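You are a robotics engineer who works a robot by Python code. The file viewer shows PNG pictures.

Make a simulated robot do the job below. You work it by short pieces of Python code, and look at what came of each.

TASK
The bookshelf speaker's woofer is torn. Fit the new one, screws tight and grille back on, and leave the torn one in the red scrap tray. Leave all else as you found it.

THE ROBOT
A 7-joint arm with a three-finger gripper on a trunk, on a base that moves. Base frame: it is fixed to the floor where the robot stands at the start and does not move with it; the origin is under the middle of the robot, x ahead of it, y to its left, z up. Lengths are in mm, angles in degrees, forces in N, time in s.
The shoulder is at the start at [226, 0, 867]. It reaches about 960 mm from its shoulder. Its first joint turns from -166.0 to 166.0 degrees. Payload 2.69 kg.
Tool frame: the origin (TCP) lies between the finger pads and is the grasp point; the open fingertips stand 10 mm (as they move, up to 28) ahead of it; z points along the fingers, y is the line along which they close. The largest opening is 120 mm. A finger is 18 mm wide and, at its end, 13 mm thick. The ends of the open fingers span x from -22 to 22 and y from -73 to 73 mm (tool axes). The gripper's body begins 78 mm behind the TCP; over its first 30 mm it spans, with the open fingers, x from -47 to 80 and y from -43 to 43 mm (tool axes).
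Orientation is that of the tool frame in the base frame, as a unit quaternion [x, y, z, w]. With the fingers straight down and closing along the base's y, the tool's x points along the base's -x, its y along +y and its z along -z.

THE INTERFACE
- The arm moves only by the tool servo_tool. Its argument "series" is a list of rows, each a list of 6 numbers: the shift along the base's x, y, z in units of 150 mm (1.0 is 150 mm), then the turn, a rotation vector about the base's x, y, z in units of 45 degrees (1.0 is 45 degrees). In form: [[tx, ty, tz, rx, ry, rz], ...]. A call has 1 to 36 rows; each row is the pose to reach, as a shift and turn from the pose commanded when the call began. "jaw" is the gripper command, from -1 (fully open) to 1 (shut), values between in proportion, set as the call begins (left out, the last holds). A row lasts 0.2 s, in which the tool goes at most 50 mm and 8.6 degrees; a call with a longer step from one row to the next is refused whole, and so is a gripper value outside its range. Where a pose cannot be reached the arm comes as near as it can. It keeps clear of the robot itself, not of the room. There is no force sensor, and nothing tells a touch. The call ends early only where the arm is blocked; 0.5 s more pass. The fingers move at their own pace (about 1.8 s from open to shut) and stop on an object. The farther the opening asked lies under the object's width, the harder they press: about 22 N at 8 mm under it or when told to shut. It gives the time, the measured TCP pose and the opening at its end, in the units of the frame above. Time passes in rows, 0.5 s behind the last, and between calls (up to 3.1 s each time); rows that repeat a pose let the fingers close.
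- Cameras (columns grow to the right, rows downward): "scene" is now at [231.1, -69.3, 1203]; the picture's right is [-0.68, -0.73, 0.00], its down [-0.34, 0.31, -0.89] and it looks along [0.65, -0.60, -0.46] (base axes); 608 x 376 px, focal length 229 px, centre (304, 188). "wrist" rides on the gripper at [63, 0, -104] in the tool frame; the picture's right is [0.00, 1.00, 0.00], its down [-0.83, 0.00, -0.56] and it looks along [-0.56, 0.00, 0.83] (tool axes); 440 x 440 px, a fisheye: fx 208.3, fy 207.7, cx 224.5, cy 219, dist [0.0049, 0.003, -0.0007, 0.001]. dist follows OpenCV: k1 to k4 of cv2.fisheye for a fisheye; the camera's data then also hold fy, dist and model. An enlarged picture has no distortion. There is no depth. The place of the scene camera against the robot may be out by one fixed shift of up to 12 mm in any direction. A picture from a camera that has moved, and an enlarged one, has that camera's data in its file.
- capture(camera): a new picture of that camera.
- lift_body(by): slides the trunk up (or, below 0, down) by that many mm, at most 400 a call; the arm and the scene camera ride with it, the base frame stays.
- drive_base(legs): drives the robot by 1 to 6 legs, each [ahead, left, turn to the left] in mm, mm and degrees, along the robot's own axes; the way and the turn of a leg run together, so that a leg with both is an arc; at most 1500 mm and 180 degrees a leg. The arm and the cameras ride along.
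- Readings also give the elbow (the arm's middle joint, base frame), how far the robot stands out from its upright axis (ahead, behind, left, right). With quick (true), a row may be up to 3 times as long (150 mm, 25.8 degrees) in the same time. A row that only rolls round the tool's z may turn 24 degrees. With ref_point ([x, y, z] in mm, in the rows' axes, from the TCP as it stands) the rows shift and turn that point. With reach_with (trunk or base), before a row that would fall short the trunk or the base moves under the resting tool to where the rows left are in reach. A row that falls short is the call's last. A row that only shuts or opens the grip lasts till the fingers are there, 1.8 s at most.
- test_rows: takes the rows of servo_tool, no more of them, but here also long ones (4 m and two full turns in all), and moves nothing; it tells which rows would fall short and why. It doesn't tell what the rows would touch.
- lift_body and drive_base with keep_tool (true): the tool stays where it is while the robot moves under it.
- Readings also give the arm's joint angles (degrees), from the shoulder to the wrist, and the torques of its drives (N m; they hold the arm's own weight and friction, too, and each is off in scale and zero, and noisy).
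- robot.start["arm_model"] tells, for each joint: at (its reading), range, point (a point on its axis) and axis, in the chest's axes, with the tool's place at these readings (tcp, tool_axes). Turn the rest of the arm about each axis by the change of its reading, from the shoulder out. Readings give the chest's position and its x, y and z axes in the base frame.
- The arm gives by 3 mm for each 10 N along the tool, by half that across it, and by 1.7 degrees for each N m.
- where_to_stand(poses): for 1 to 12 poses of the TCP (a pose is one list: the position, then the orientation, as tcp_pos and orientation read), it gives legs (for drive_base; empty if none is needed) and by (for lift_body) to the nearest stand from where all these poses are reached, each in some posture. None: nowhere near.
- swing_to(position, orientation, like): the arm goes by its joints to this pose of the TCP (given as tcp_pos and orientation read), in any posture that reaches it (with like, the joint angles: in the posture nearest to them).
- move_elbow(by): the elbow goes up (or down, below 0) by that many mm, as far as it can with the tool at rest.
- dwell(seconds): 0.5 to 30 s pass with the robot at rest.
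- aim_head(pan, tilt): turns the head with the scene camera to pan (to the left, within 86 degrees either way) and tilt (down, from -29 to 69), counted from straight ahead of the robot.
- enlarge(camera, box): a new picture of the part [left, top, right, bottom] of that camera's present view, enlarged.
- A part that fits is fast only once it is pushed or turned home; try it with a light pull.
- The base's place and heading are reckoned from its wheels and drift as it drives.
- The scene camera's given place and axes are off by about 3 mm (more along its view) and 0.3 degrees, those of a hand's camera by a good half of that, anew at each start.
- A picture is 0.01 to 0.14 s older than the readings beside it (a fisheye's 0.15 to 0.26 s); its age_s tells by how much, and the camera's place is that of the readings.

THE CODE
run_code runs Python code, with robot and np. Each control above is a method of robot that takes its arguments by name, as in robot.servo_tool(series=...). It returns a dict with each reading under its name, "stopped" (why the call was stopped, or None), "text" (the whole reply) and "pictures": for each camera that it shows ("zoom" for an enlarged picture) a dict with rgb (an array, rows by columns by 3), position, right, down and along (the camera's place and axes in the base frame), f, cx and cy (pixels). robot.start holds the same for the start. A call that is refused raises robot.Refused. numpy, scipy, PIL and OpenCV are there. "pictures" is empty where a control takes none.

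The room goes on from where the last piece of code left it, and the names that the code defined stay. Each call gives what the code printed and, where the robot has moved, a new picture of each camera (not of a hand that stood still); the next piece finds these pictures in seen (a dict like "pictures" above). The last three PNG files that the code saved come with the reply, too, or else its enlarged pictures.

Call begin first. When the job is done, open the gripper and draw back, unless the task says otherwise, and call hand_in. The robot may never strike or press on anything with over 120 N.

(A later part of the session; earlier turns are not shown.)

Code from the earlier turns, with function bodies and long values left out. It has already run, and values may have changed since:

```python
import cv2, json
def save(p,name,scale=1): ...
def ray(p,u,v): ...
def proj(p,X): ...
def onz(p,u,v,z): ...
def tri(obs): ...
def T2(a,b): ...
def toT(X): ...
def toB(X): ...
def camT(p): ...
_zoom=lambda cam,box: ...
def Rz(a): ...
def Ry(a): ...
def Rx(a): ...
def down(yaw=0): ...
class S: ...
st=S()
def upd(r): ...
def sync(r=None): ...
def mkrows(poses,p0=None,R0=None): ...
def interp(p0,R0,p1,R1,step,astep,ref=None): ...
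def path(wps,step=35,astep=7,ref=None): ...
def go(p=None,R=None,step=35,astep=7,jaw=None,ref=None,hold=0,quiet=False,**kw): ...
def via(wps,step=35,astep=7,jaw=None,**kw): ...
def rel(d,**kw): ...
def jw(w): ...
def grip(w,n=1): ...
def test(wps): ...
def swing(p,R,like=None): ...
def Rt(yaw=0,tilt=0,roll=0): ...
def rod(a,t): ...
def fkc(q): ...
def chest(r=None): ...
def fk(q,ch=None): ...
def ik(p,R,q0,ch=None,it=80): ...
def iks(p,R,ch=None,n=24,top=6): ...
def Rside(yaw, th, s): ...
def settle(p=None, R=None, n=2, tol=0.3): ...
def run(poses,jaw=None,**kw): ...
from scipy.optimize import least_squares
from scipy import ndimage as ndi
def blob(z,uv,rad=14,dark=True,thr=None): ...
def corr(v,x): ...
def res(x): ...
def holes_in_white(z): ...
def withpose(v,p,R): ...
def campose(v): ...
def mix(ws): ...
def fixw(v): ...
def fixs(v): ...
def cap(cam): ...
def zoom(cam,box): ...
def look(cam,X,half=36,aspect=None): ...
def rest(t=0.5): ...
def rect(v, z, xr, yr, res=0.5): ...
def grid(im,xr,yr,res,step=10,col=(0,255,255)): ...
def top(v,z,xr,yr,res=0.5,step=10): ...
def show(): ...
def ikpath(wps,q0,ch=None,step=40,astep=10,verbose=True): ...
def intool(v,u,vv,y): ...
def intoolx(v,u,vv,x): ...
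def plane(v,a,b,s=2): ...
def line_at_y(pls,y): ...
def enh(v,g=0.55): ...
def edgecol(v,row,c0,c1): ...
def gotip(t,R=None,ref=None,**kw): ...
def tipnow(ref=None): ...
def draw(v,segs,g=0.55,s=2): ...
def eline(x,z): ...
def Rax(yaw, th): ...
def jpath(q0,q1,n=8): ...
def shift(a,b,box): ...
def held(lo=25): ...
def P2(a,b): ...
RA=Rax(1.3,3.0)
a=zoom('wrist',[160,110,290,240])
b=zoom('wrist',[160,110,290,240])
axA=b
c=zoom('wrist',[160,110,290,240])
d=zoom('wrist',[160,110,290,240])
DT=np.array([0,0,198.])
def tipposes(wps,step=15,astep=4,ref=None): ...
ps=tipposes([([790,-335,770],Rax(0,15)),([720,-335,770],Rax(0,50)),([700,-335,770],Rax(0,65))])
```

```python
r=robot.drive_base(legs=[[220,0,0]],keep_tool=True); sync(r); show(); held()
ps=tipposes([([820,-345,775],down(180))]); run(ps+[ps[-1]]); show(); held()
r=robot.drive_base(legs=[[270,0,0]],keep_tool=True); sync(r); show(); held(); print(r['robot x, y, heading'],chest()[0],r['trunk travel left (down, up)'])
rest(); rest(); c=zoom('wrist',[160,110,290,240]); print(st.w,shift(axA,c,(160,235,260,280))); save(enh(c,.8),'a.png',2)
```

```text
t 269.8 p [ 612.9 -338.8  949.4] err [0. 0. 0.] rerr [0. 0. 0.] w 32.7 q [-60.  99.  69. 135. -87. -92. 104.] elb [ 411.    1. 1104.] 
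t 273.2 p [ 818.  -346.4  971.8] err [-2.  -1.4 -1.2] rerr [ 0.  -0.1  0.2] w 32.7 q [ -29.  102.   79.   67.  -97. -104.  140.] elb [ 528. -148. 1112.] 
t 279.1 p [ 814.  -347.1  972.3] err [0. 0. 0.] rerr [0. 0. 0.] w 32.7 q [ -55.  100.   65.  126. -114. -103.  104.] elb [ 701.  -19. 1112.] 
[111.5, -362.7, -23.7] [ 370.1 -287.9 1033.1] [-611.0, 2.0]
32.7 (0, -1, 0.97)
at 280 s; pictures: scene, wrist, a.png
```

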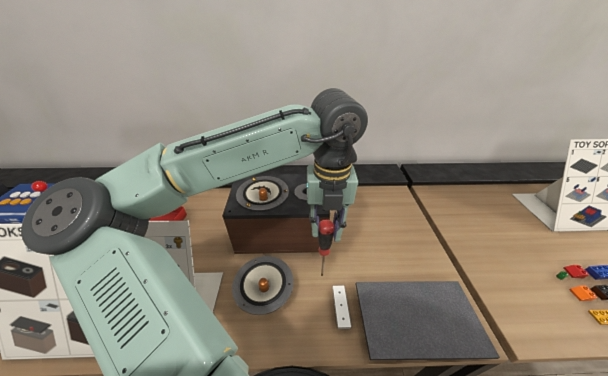

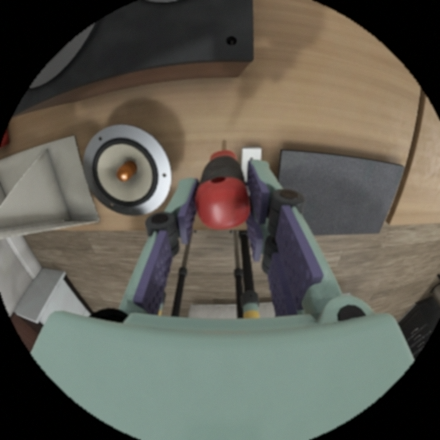

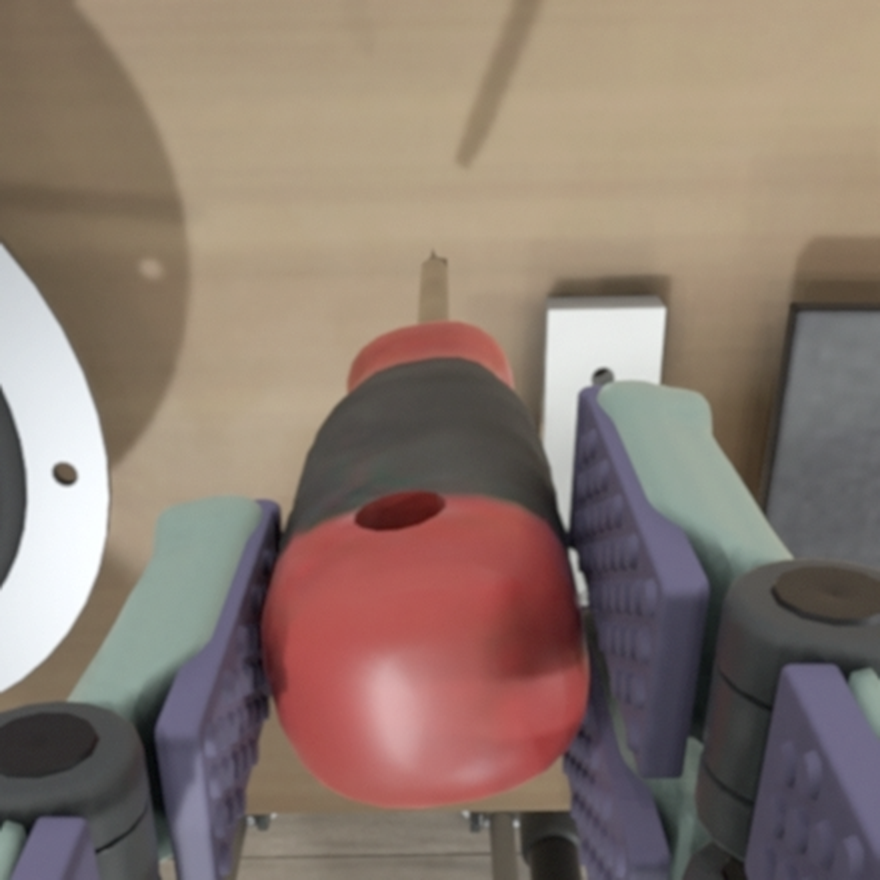

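```python
def probe(p,n=1):
    go(p,step=3,hold=n,quiet=True); rest(); v=cap('wrist'); print(np.round(p,1),(v['tp']-st.cp).round(1),st.tau[1:6],st.w); return v
go([830,-345,955],down(180),step=6,hold=1); rest(); print(st.tau)
for z in (946,943,940,937,934):
    v=probe([830,-345,z])
    if v['tp'][2]-z>2.5: break
c=zoom('wrist',[160,110,290,240]); save(enh(c,.8),'a.png',2); save(look('scene',st.p+[0,0,-100],half=50),'b.png',2)
```

```text
t 281.9 p [ 829.  -347.1  954.8] err [-1.  -2.1 -0.2] rerr [ 0.  -0.1  0.1] w 32.7 q [ -56.  102.   70.  125. -111.  -99.  107.] elb [ 695.  -16. 1119.] 
[ 0.62 14.33 -8.19 -2.98  0.    0.06 -0.02]
[ 830 -345  946] [0.7 0.7 1.4] [14.41 -8.2  -2.87 -0.05  0.03] 32.7
[ 830 -345  943] [1.3 1.3 1. ] [14.52 -8.22 -2.68 -0.01  0.03] 32.7
[ 830 -345  940] [-0.1  0.5  1.4] [14.04 -8.44 -2.55 -0.02  0.05] 32.7
[ 830 -345  937] [0.2 1.1 2.5] [13.66 -7.11 -2.28 -0.01  0.08] 32.7
[ 830 -345  934] [0.  1.1 5.5] [12.31 -4.1  -1.24  0.03  0.14] 32.7
at 288 s; pictures: scene, wrist, a.png, b.png
```

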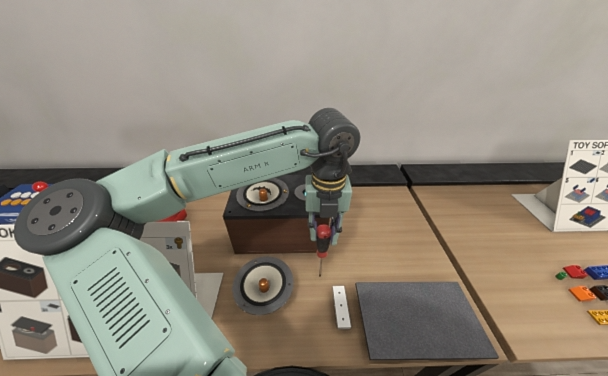

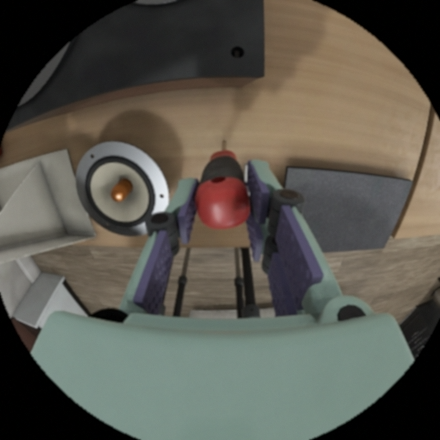

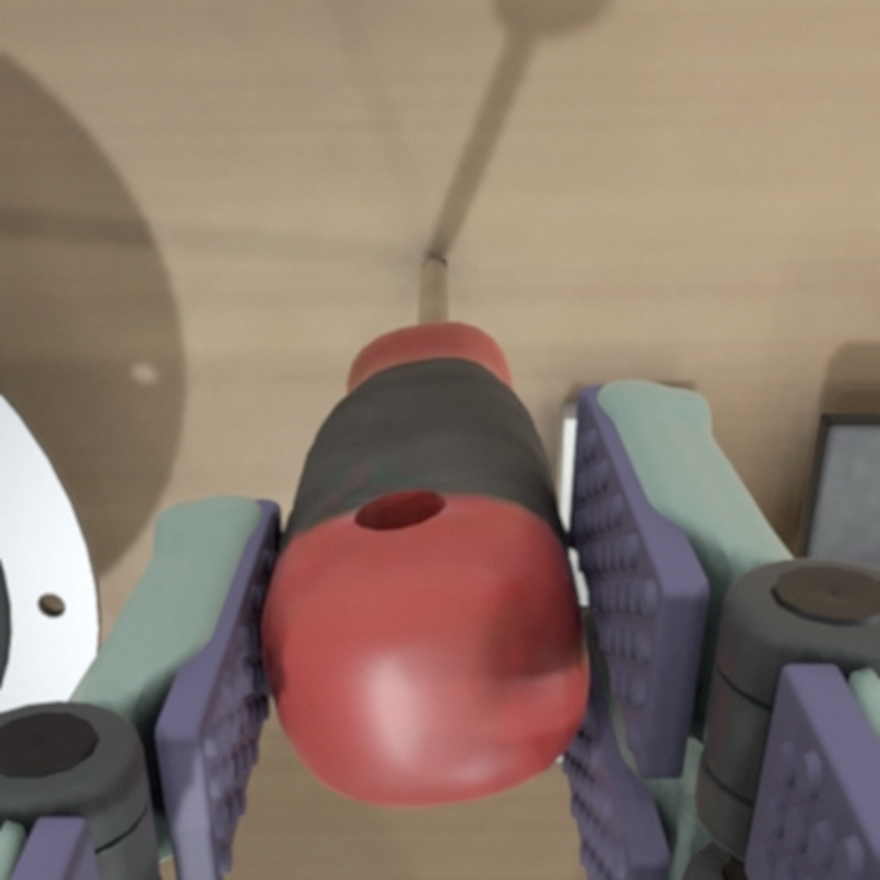

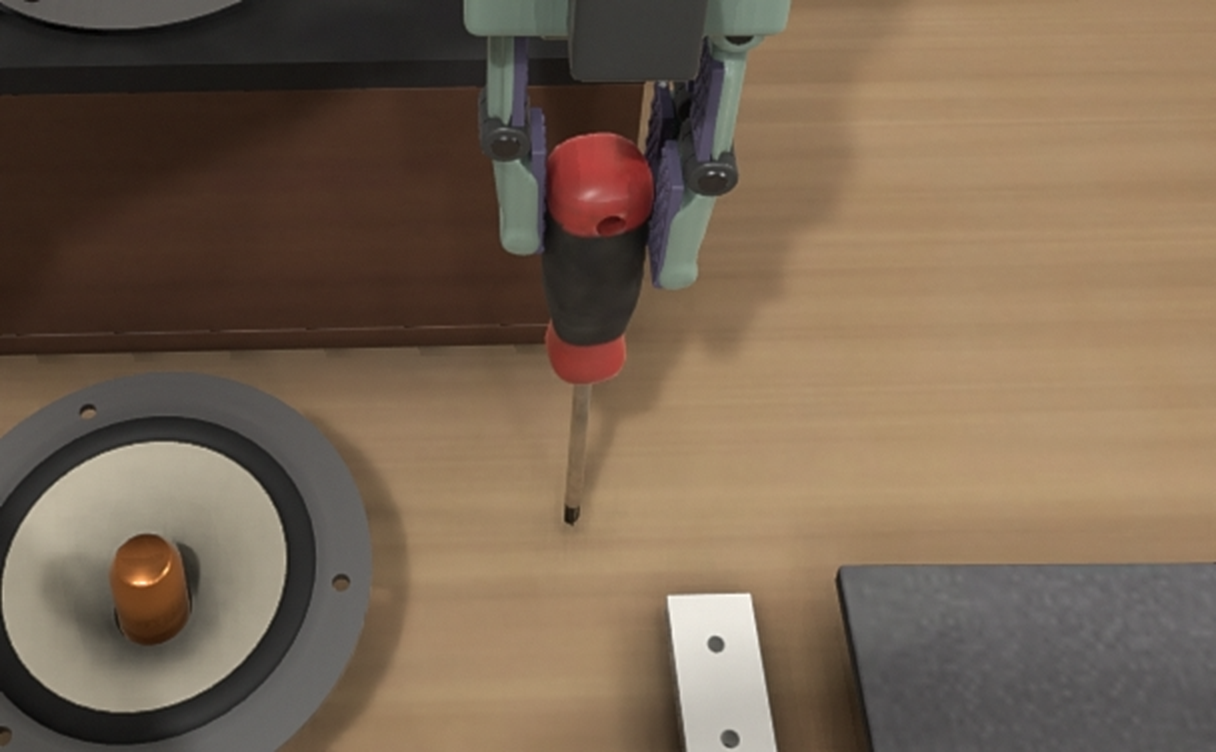

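```python
go([830,-345,936],step=2,quiet=True); grip(29.5,3)
for z in (933,930,927,924,920,916,913):
    v=probe([830,-345,z])
    if v['tp'][2]-z>9: break
c=zoom('wrist',[160,110,290,240]); save(enh(c,.8),'a.png',2); save(look('scene',st.p+[0,0,-100],half=50),'b.png',2)
```

```text
t 289.5 p [ 829.9 -345.8  940.1] err [-0.1 -0.8  4.1] rerr [0.1 0.2 0.1] w 32.7 q [ -56.  101.   72.  126. -110.  -98.  107.] elb [ 696.  -17. 1116.] 
[ 830 -345  933] [0.2 1.5 4.9] [12.3  -4.82 -1.74  0.01 -0.05] 32.5
[ 830 -345  930] [0.3 1.4 4.9] [12.3  -4.6  -1.24 -0.09  0.01] 32.5
[ 830 -345  927] [0.1 0.8 5.6] [12.25 -4.75 -1.31 -0.11  0.03] 32.5
[ 830 -345  924] [-1.3  0.1  5.4] [12.22 -4.75 -1.27 -0.09  0.05] 32.5
[ 830 -345  920] [-0.1  0.2  4.9] [12.59 -4.97 -1.7  -0.07  0.03] 32.5
[ 830 -345  916] [ 0.1 -0.6  5.3] [11.91 -3.83 -0.82 -0.12 -0.1 ] 32.5
[ 830 -345  913] [ 0.8 -0.5  8.7] [11.34 -2.15 -0.16 -0.43  0.32] 32.5
at 297 s; pictures: scene, wrist, a.png, b.png
```

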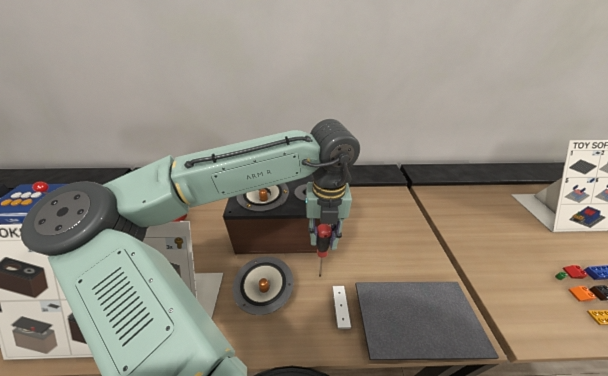

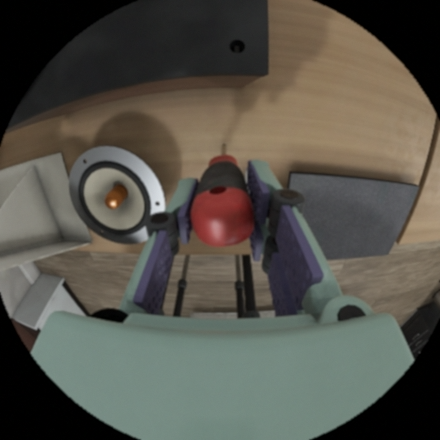

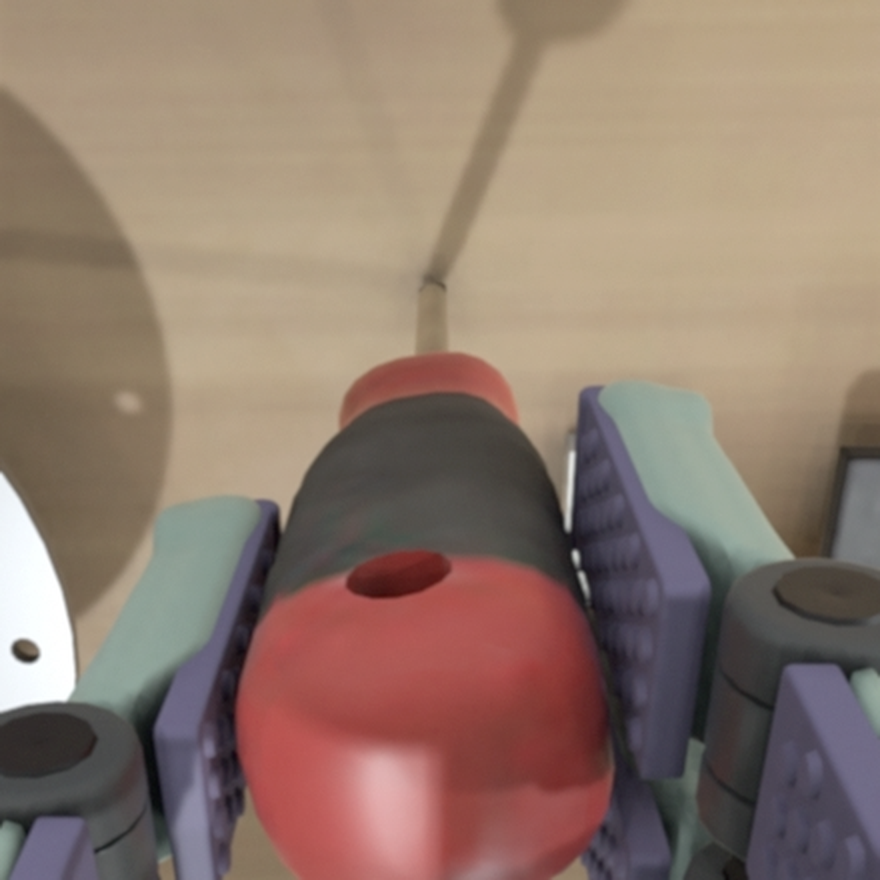

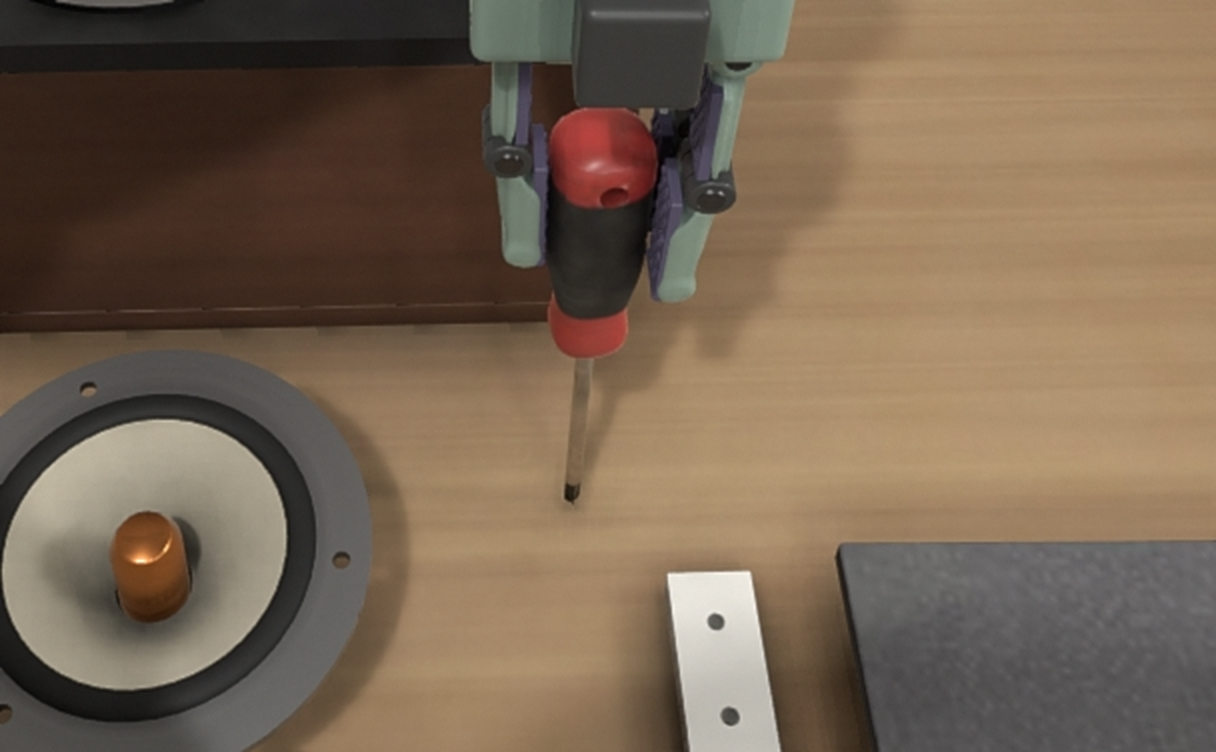

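```python
go([830,-345,919],step=2,quiet=True); grip(0,1); go([830,-345,945],step=6,hold=1); held()
DT=np.array([0,0,180.5])
def roll(a,hold=0,step=20,dz=0,**kw):
    # turn about the tool's z by a degrees (+ = clockwise seen from above), tip offset compensated
    n=int(np.ceil(abs(a)/step)); R0=st.cR; p0=st.cp; ps=[]
    for i in range(1,n+1):
        R=R0@Rz(a*i/n); ps.append((p0+[0,0,dz*i/n],R))
    return run(ps+[ps[-1]]*hold,**kw)
r=robot.move_elbow(by=40); upd(r); show()
rv=[]
for a in (60,-90,-90,-90):
    roll(a,hold=1); rest(); show(); v=look('scene',st.p+st.R@DT+[0,0,30],half=32,aspect=1.0); v['tp']=st.p.copy(); v['tR']=st.R.copy(); v['cp']=st.cp.copy(); v['cR']=st.cR.copy(); rv.append(v)
print(rv[0]['rgb'].shape)
save(np.hstack([v['rgb'] for v in rv]),'a.png')
```

```text
t 298.8 p [ 830.  -346.2  919.3] err [-0.  -1.2  0.3] rerr [0.1 0.1 0.1] w 32.5 q [ -56.  100.   75.  127. -107.  -96.  107.] elb [ 696.  -14. 1106.] 
t 300.2 p [ 828.1 -344.4  946.7] err [-1.9  0.6  1.7] rerr [0.1 0.1 0.1] w 32.5 q [ -56.  101.   71.  126. -110.  -99.  107.] elb [ 694.  -16. 1116.] 
t 300.9 p [ 828.  -344.4  946.2] err [-2.   0.6  1.2] rerr [0.2 0.  0.1] w 32.5 q [ -59.  108.   74.  126. -114.  -92.  110.] elb [ 677.  -20. 1153.] 
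t 302.5 p [ 829.8 -343.3  945.9] err [-0.2  1.7  0.9] rerr [ 0. -0. -0.] w 32.5 q [ -56.   98.   70.  126. -109. -101.  166.] elb [ 701.  -18. 1101.] 
t 304.4 p [ 830.4 -343.7  946.9] err [0.4 1.3 1.9] rerr [ 0.1  0.1 -0.2] w 32.5 q [ -59.  109.   74.  125. -115.  -91.   81.] elb [ 676.  -20. 1159.] 
t 306.3 p [ 830.3 -344.4  944.1] err [ 0.3  0.6 -0.9] rerr [ 0.1 -0.1 -0.2] w 32.5 q [ -59.  110.   75.  126. -114.  -90.  -10.] elb [ 674.  -16. 1162.] 
t 308.2 p [ 830.3 -344.7  945.8] err [0.3 0.3 0.8] rerr [ 0.2 -0.1 -0.1] w 32.5 q [ -59.  110.   75.  126. -115.  -90.  -99.] elb [ 673.  -16. 1166.] 
(376, 608, 3)
at 308 s; pictures: scene, wrist
```

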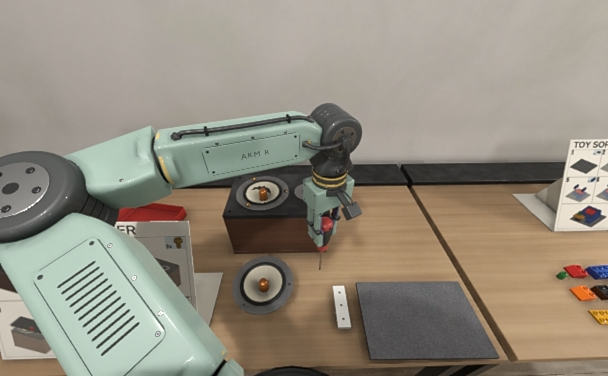

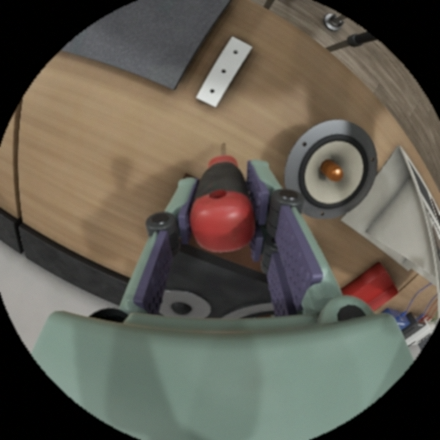

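```python
save(np.vstack([np.hstack([v['rgb'][:,150:460] for v in rv[:2]]),np.hstack([v['rgb'][:,150:460] for v in rv[2:]])]),'a.png',2)
TB=[188,112,261,185]
tz=zoom('wrist',TB); save(enh(tz,.8),'b.png',2)
for v in rv: print(proj(v,v['tp']+v['tR']@DT))
print(proj(tz,tz['tp']+tz['tR']@DT))
```

```text
[297.6  225.05]
[298.15 225.33]
[299.39 222.52]
[299.82 221.37]
[213.08 195.92]
at 308 s; pictures: a.png, b.png
```

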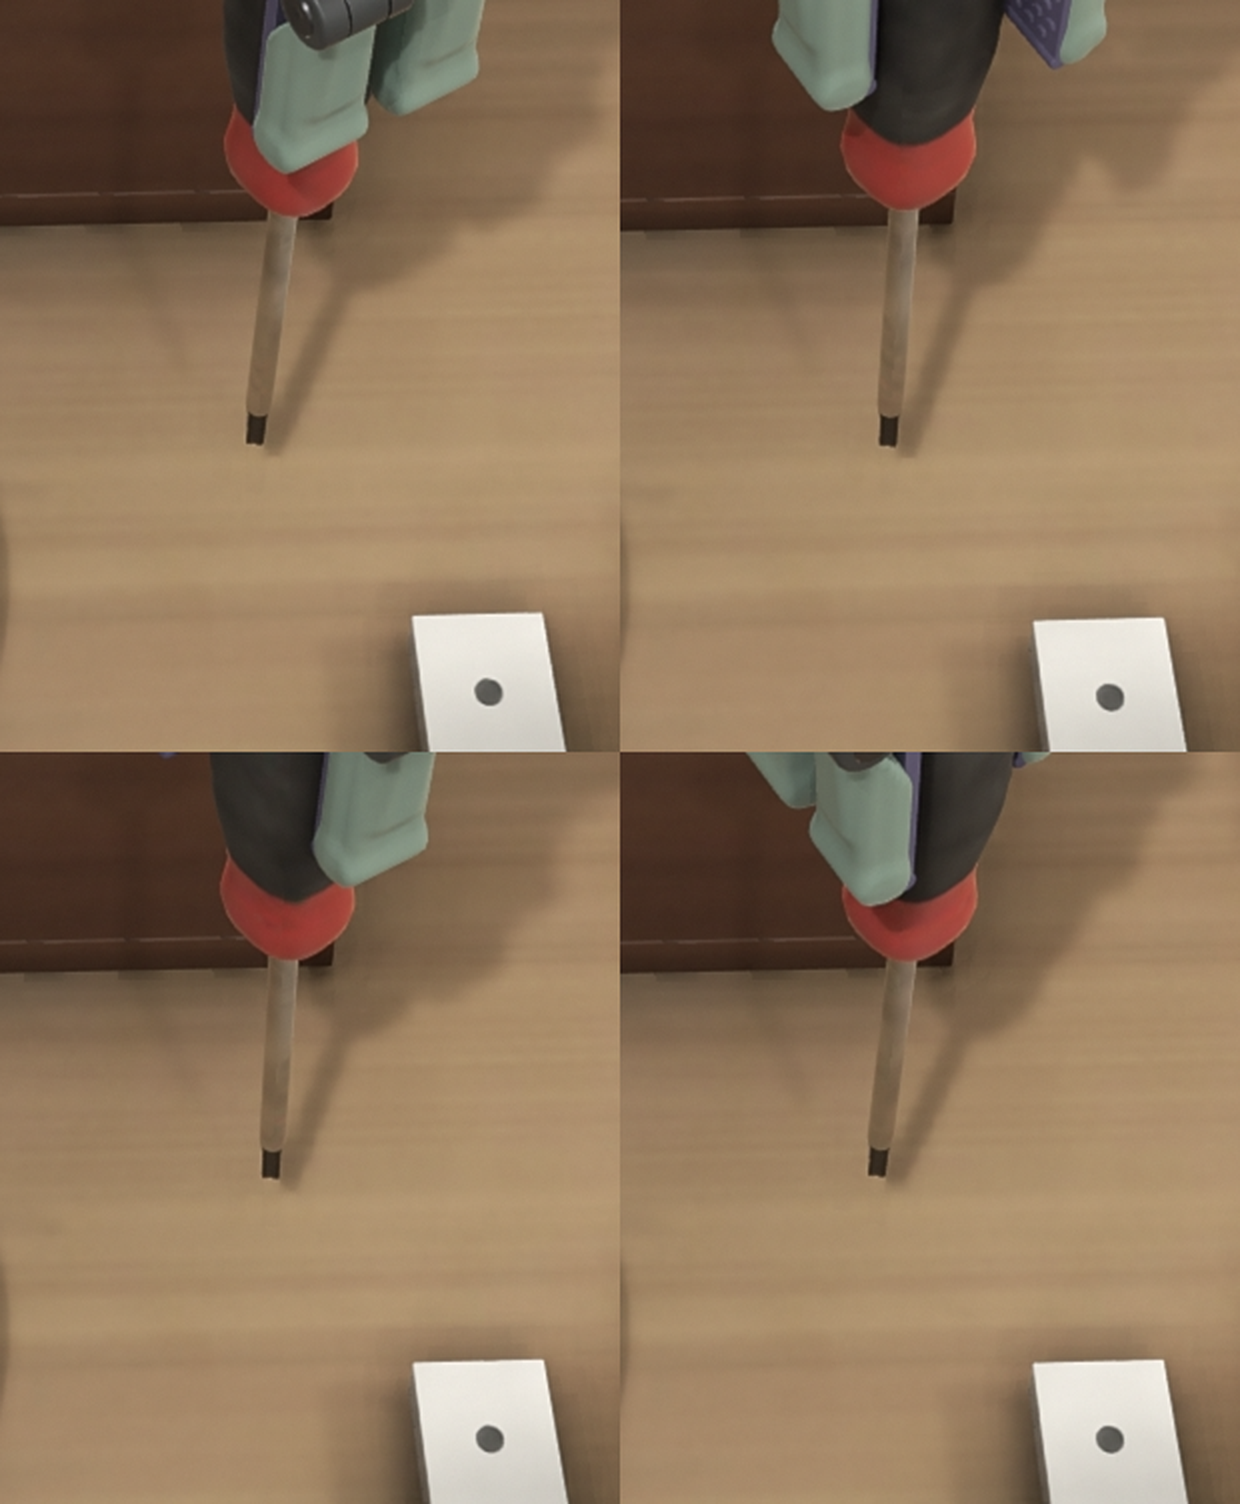

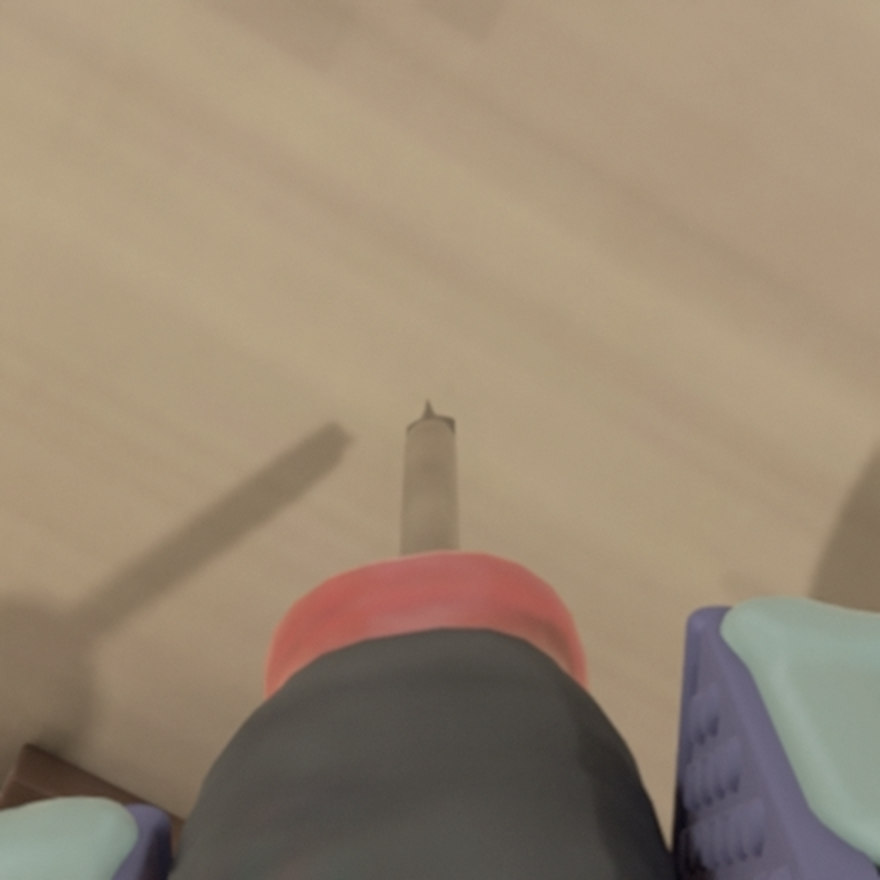

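```python
tips=[(256,445),(889-620,446),(271,1178-752),(878-620,1176-752)]; hol=[(488,691),(1109-620,697),(489,1438-752),(1109-620,1439-752)]
cv=lambda a:np.array([(a[0]+0.5)/2-0.5+150,(a[1]+0.5)/2-0.5])
# tip relative to the block's hole, so the head camera's pose noise drops out
P=[onz(v,*cv(t),764.5)-onz(v,*cv(h),752.5) for v,t,h in zip(rv,tips,hol)]
def rs(x): return np.concatenate([(v['cp']+v['cR']@np.array([x[0],x[1],180.5])-np.r_[x[2:4],752.5]-p)[:2] for v,p in zip(rv,P)])
f=least_squares(rs,[0,0,780,-395]); print(f.x,f.fun)
DT=np.array([f.x[0],f.x[1],180.5])
roll(100); 
go([830,-345,1130],step=20); held()
r=gotip([985,-290,955],ref=DT,step=20,hold=2); rest(); held()
save(zoom('wrist',[110,20,340,250]),'a.png',2)
```

```text
[  -2.21    0.44  774.83 -392.5 ] [ 0.73 -0.15 -0.6  -0.24  0.21  0.12 -0.34  0.28]
t 312.4 p [ 828.8 -345.8 1130.7] err [-1.2 -0.8  0.7] rerr [0.  0.1 0.1] w 32.5 q [ -53.  115.   55.  106. -127. -113.    1.] elb [ 683.  -54. 1209.] 
t 314.7 p [ 982.2 -289.1 1137.6] err [-1.6 -1.   2.1] rerr [0.  0.1 0.1] w 32.5 q [ -43.  116.   68.   75. -112. -116.   27.] elb [ 727.  -95. 1204.]
at 315 s; pictures: scene, wrist, a.png
```

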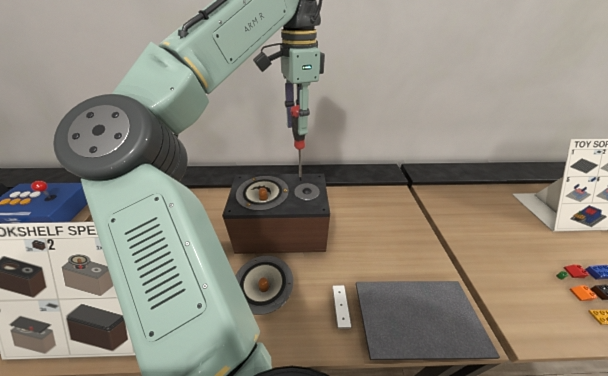

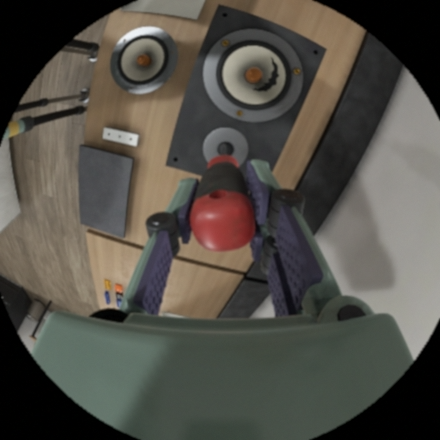

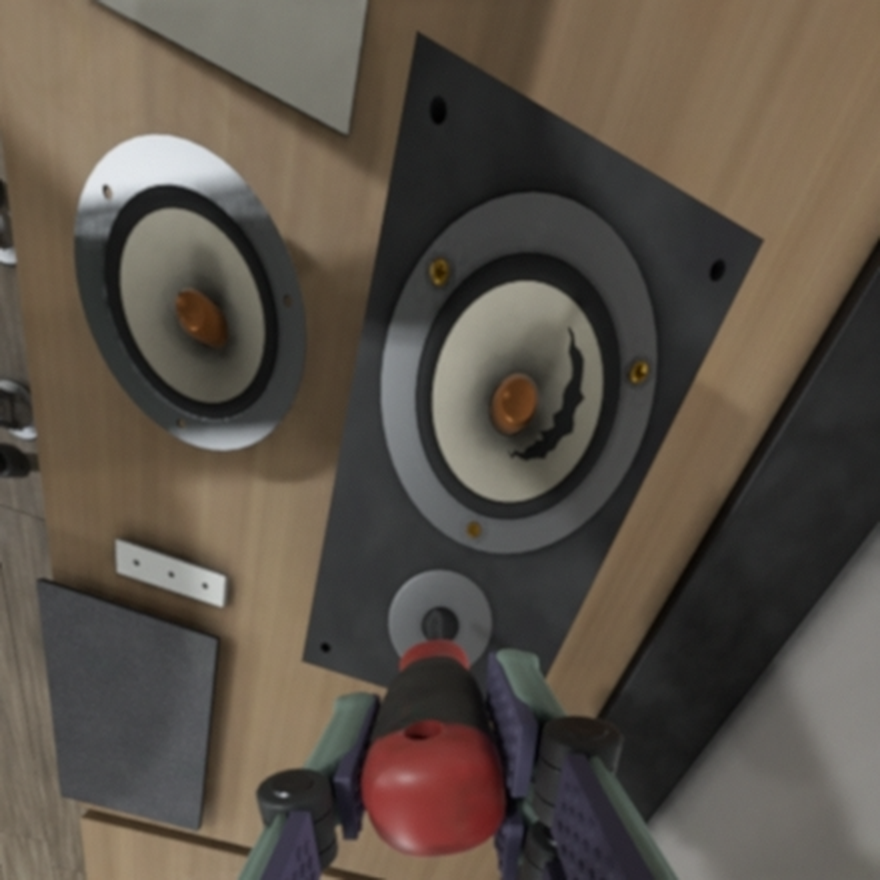

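```python
v=zoom('wrist',[110,20,340,250])
SC=np.array([onz(v,u/2,w/2,916) for u,w in [(474,529),(439,272),(639,372)]]); print(SC)
def brass(z,uv,rad=45):
    hsv=cv2.cvtColor(cv2.GaussianBlur(z['rgb'],(0,0),1),cv2.COLOR_RGB2HSV).astype(int)
    m=(hsv[...,0]>=14)&(hsv[...,0]<=34)&(hsv[...,1]>110)&(hsv[...,2]>22)
    yy,xx=np.mgrid[:m.shape[0],:m.shape[1]]; m&=np.hypot(xx-uv[0],yy-uv[1])<rad
    m=ndi.binary_opening(m,iterations=1); pts=np.column_stack(np.nonzero(m)[::-1]).astype(np.int32)
    if len(pts)<30: return None
    h=cv2.convexHull(pts); M=cv2.moments(h); return np.array([M['m10']/M['m00'],M['m01']/M['m00']]),np.sqrt(M['m00']/np.pi)
def crop(v,uv,h=60,s=2,g=0.7):
    im=enh(v,g); M=np.array([[s,0,h*s-s*uv[0]],[0,s,h*s-s*uv[1]]],float); o=cv2.warpAffine(im,M,(2*h*s,2*h*s),flags=cv2.INTER_CUBIC); return o
def cross(im,col=(0,255,255)):
    c=im.shape[0]//2; im=im.copy()
    for a,b in [((0,c),(25,c)),((2*c-25,c),(2*c,c)),((c,0),(c,25)),((c,2*c-25),(c,2*c))]: cv2.line(im,a,b,col,1)
    cv2.circle(im,(c,c),1,col,-1); return im
so=[[],[],[]]; tiles=[]
for t,a in [([985,-290,950],0),([990,-240,945],-85),([990,-170,945],-80),([960,-300,945],120)]:
    if a: roll(a)
    gotip(t,ref=DT,step=15,hold=1); rest(); row=[]
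    for k in range(3):
        z=look('wrist',SC[k]); b=brass(z,proj(z,SC[k]))
        if b is not None: so[k].append((z,*b[0])); row.append(cross(crop(z,b[0]))); print(k,round(b[1]*2/z['f']*np.linalg.norm(SC[k]-z['position']),1),end='; ')
        else: row.append(crop(z,proj(z,SC[k])))
    tiles.append(np.vstack(row))
save(np.hstack(tiles),'a.png',1.5)
for k in range(3): print(tri(so[k]))
```

```text
[[ 992.45 -245.24  916.  ]
 [ 933.08 -149.41  916.  ]
 [1046.57 -146.43  916.  ]]
t 315.7 p [ 985.1 -287.6 1130.5] err [1.3 0.4 0. ] rerr [0.  0.1 0.1] w 32.5 q [ -43.  116.   68.   76. -112. -115.   27.] elb [ 727.  -94. 1201.] 
0 10.4; 1 16.6; 2 15.1; t 319.2 p [ 987.2 -242.7 1126.5] err [-0.8 -1.7  1. ] rerr [ 0.1 -0.1 -0.1] w 32.5 q [ -50.  121.   76.   75. -118. -110.  -49.] elb [ 697.  -81. 1225.] 
0 9.7; 1 11.2; t 322.4 p [ 991.4 -172.9 1125.5] err [ 0.8 -0.8  0. ] rerr [ 0.  -0.  -0.2] w 32.5 q [ -54.  119.   76.   72. -115. -111. -121.] elb [ 680.  -59. 1215.] 
0 11.5; 1 9.4; 2 9.8; t 326.8 p [ 960.  -298.  1123.9] err [ 2.1  1.4 -1.6] rerr [-0.  -0.1  0.2] w 32.5 q [ -47.  117.   69.   83. -116. -112.  -22.] elb [ 711.  -81. 1212.] 
0 9.9; 1 14.0; 2 11.5; (array([ 992.26, -245.65,  914.54]), array([0.38, 0.75, 1.06, 0.76]))
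(array([ 933.67, -149.42,  914.83]), array([0.26, 0.7 , 1.  , 0.82]))
(array([1046.31, -146.9 ,  914.91]), array([0.19, 0.93, 0.74]))
at 327 s; pictures: scene, wrist, a.png
```

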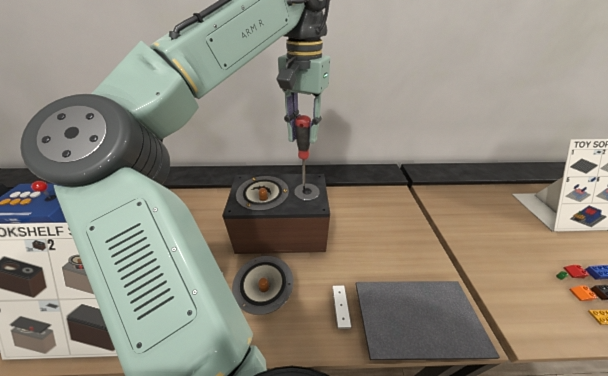

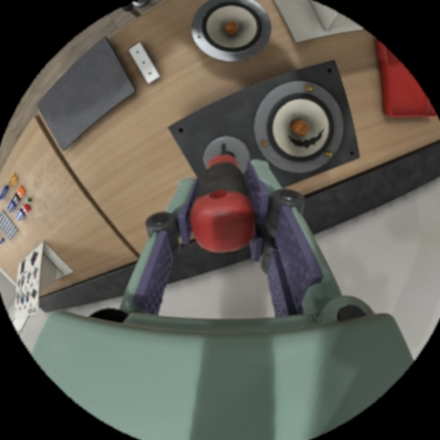

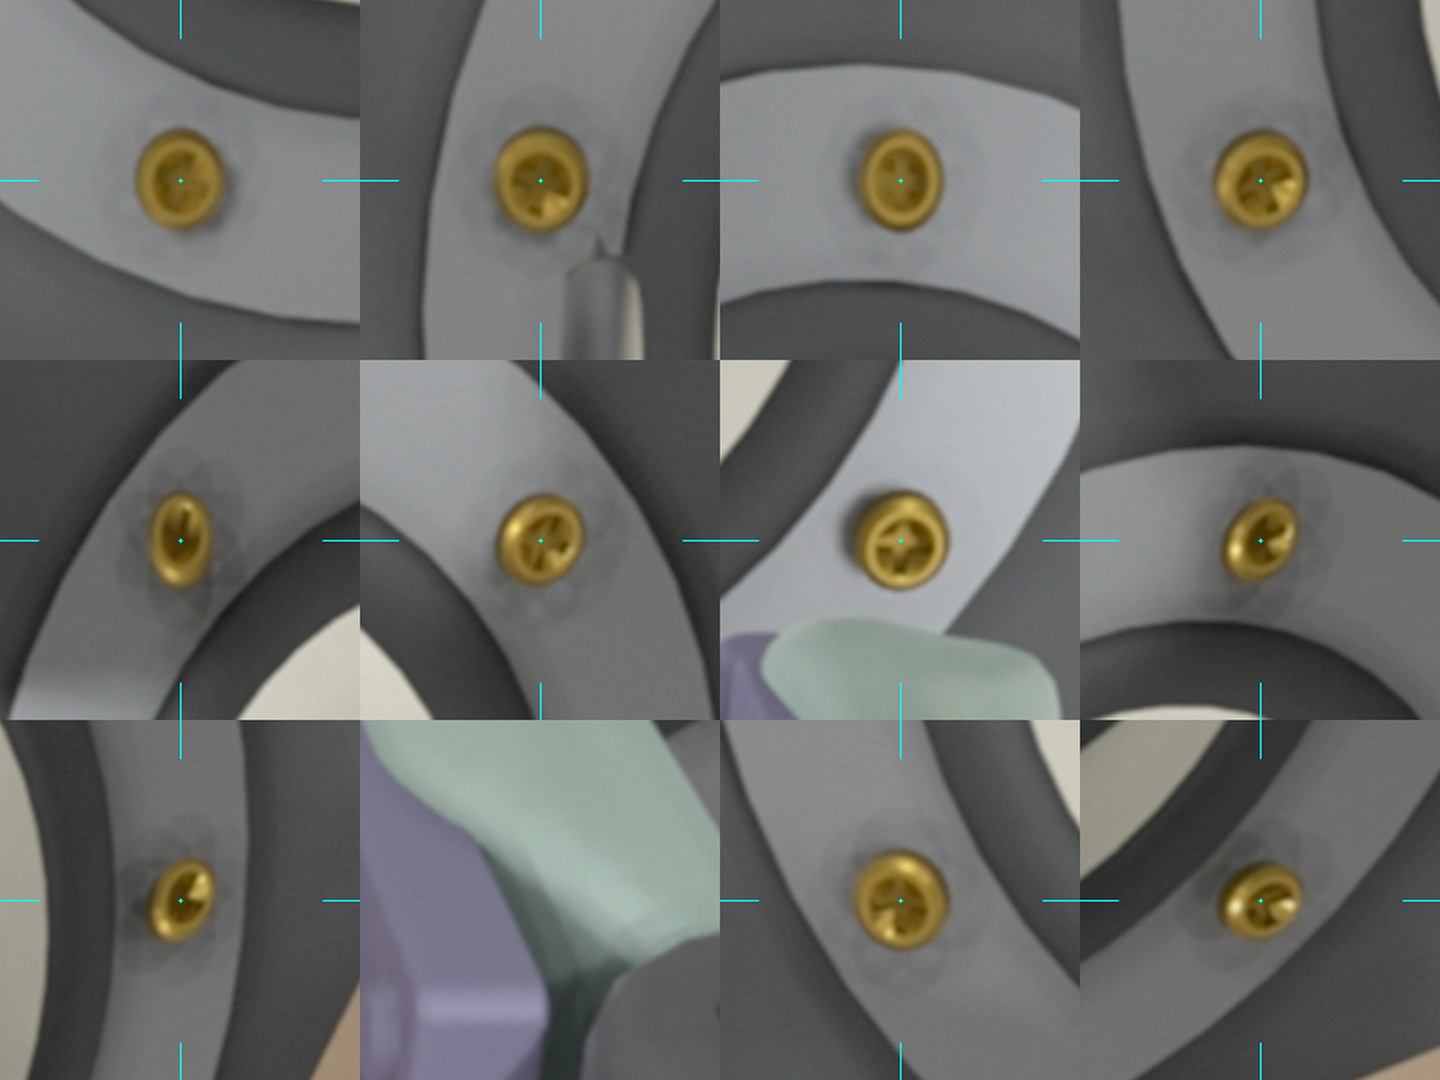

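```python
SC=np.array([tri(so[k])[0] for k in range(3)])
def brassmask(rgb):
    hsv=cv2.cvtColor(cv2.GaussianBlur(rgb,(0,0),1.5),cv2.COLOR_RGB2HSV).astype(int)
    return (hsv[...,0]>=14)&(hsv[...,0]<=36)&(hsv[...,1]>125)&(hsv[...,2]>22)
def head_fit(v,X,rad=4.8,half=12,res=0.06,occl=True):
    xr=(X[0]-half,X[0]+half); yr=(X[1]-half,X[1]+half); im=rect(v,X[2],xr,yr,res)
    m=ndi.binary_opening(brassmask(im),iterations=3)
    pts=np.column_stack(np.nonzero(m))
    if len(pts)<500: return None,im
    hull=np.zeros(m.shape,np.uint8); cv2.fillConvexPoly(hull,cv2.convexHull(pts[:,::-1].astype(np.int32)),1)
    edge=(hull>0)&~ndi.binary_erosion(hull>0)&ndi.binary_dilation(m,iterations=2)
    e=np.column_stack(np.nonzero(edge)); W=np.column_stack([xr[1]-e[:,0]*res,yr[1]-e[:,1]*res])
    f=least_squares(lambda x:np.r_[np.linalg.norm(W-x[:2],axis=1)-x[2],(x[2]-rad)*3],[*W.mean(0),rad],loss='cauchy',f_scale=0.12)
    c=np.r_[f.x[:2],X[2]]; out=(255*(im/255.)**0.7).astype(np.uint8)
    px=lambda P:(int(round((yr[1]-P[1])/res)),int(round((xr[1]-P[0])/res)))
    cv2.circle(out,px(c),int(f.x[2]/res),(0,255,255),1)
    if 'tp' in v: cv2.drawMarker(out,px(v['tp']+v['tR']@DT),(255,0,0),cv2.MARKER_CROSS,14,1)
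    st.rad=f.x[2]
    return c,out
def vtip(v): return v['tp']+v['tR']@DT
def ctip(): return st.cp+st.cR@DT
def aim(X,n=3,tol=0.25):
    for i in range(n+1):
        rest(); v=zoom('wrist',TB); c,im=head_fit(v,X); e=(c-vtip(v))[:2]
        print('   aim off',e.round(2),'tip',vtip(v).round(1),'cmd',ctip().round(1),'r %.2f'%st.rad)
        if np.linalg.norm(e)<tol or i==n: break
        gotip(ctip()+np.r_[e,0],ref=DT,step=3,hold=1,quiet=True)
    return v,im
def spin(a,dz=0,hold=0,step=8,**kw):
    n=int(np.ceil(abs(a)/step)); R0=st.cR; t0=ctip(); ps=[]
    for i in range(1,n+1):
        R=R0@Rz(a*i/n); ps.append((t0+[0,0,dz*i/n]-R@DT,R))
    return run(ps+[ps[-1]]*hold,**kw)
gotip([*SC[0][:2],940],ref=DT,step=15); roll(135-st.q[6]); gotip([*SC[0][:2],925],ref=DT,step=5,hold=1)
v,im1=aim(SC[0],n=1)
gotip(ctip()+[0,0,-5],ref=DT,step=3,hold=1); v,im2=aim(SC[0],n=2)
save(np.hstack([im1,im2]),'a.png',2); save(look('scene',SC[0],half=20),'b.png',1.5); show()
```

```text
t 328.8 p [ 990.2 -246.3 1120.4] err [ 0.2 -1.2 -0.1] rerr [ 0.1 -0.   0.2] w 32.5 q [ -48.  116.   71.   76. -112. -113.  -12.] elb [ 711.  -77. 1201.] 
t 332.0 p [ 993.6 -244.  1105.9] err [-0.8  0.9  0.4] rerr [0.2 0.2 0.3] w 32.5 q [ -47.  112.   69.   77. -109. -115.  134.] elb [ 719.  -73. 1181.] 
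   aim off [ 0.55 -1.16] tip [ 991.3 -244.2  926. ] cmd [ 992.3 -245.6  925. ] r 4.35
   aim off [-0.49 -0.13] tip [ 992.2 -245.7  925.8] cmd [ 992.8 -246.8  925. ] r 4.32
t 334.2 p [ 994.5 -245.6 1101.7] err [-0.4  0.5  1.2] rerr [0.2 0.3 0.3] w 32.5 q [ -47.  112.   70.   77. -109. -114.  134.] elb [ 717.  -69. 1182.] 
   aim off [-0.35 -0.08] tip [ 992.1 -245.5  921.2] cmd [ 992.8 -246.8  920. ] r 4.28
   aim off [ 0.58 -0.01] tip [ 991.3 -246.1  921.3] cmd [ 992.5 -246.9  920. ] r 4.31
   aim off [0.57 0.  ] tip [ 991.3 -246.   921.3] cmd [ 993.  -246.9  920. ] r 4.31
t 336.7 p [ 993.5 -245.5 1101.7] err [-1.7  0.7  1.2] rerr [0.2 0.2 0.3] w 32.5 q [ -47.  112.   70.   77. -109. -114.  134.] elb [ 714.  -71. 1182.]
at 337 s; pictures: scene, wrist, a.png, b.png
```

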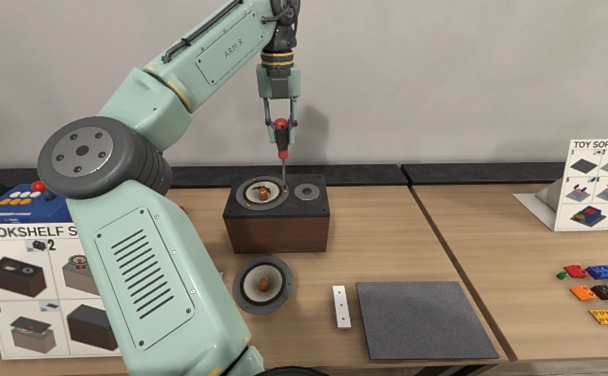

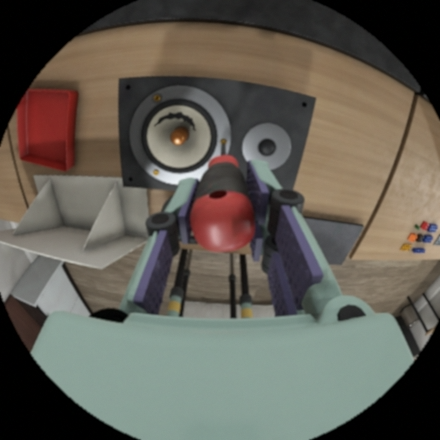

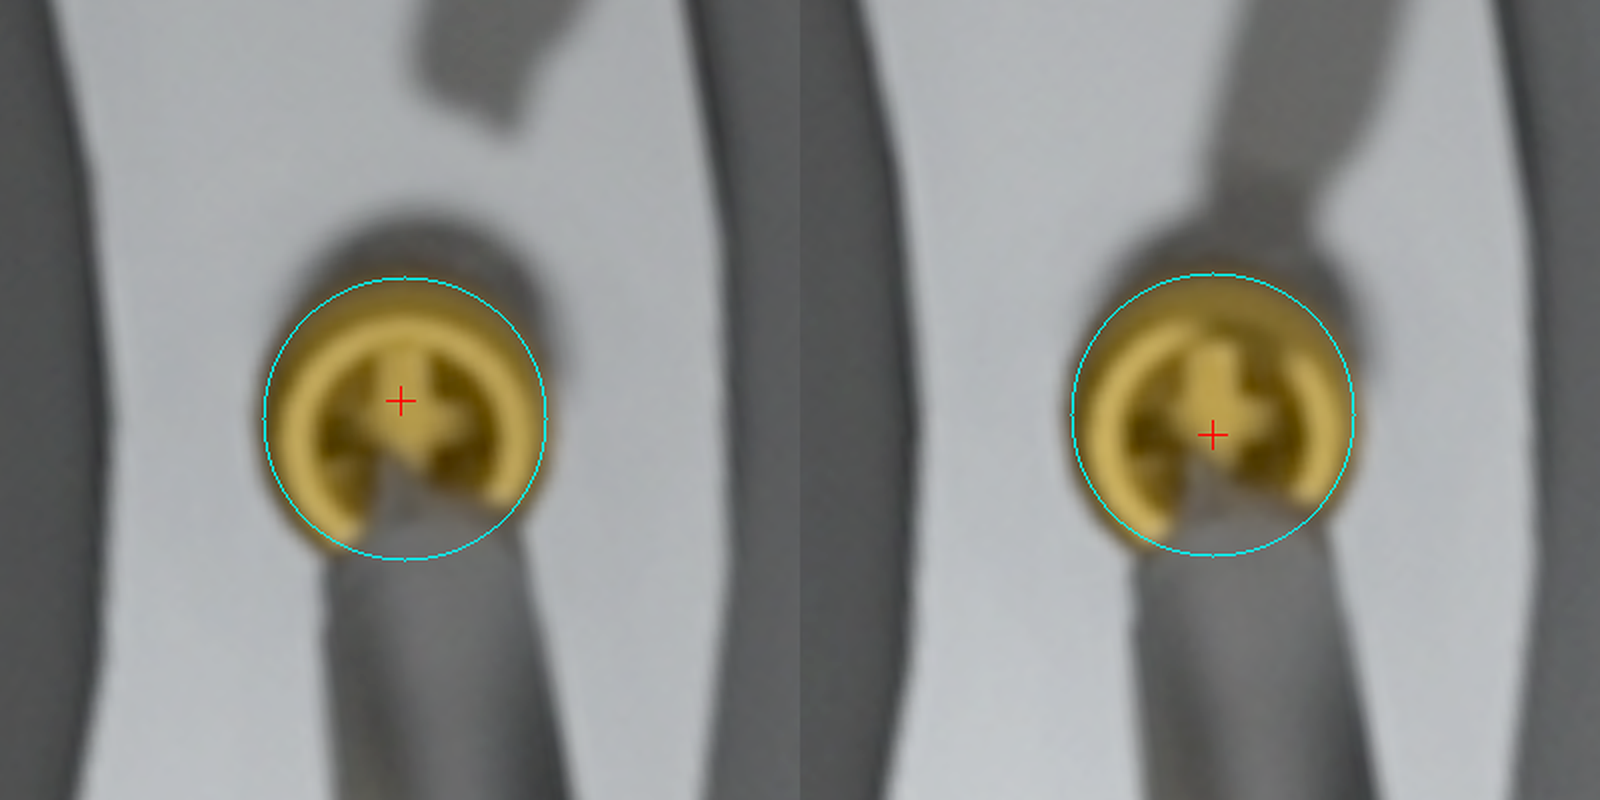

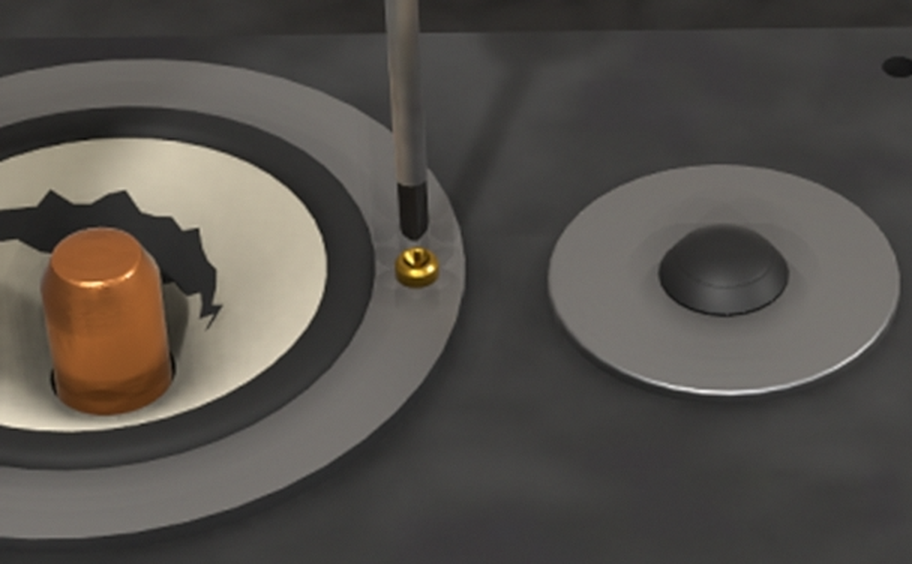

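```python
def tprobe(z,n=1):
    t=ctip(); t[2]=z; gotip(t,ref=DT,step=2,hold=n,quiet=True); rest(); v=zoom('wrist',TB); print(z,'tip',vtip(v).round(1),'dz %.1f'%(vtip(v)[2]-z),st.tau[1:7],st.w); return v
def pics(X,v=None):
    v=v or zoom('wrist',TB); s=look('scene',X,half=19)
    return np.hstack([crop(v,proj(v,vtip(v)),h=55,s=4),crop(s,proj(s,X),h=55,s=4)])
T=[]
for z in (916,914,912,910):
    v=tprobe(z); 
    if z in (914,910): T.append(pics(SC[0]+[0,0,4],v))
save(np.vstack(T),'a.png')
```

```text
916 tip [ 990.6 -245.7  916.9] dz 0.9 [20.3  -8.02 -2.22 -0.05  0.03 -0.01] 32.5
914 tip [ 991.7 -245.8  914. ] dz 0.0 [20.07 -8.33 -2.   -0.06  0.   -0.02] 32.5
912 tip [ 991.8 -245.6  913.7] dz 1.7 [18.83 -7.23 -1.73 -0.14 -0.03 -0.03] 32.5
910 tip [ 991.1 -244.9  913.4] dz 3.4 [17.23 -5.94 -1.38 -0.24 -0.04  0.  ] 32.5
at 341 s; pictures: scene, wrist, a.png
```

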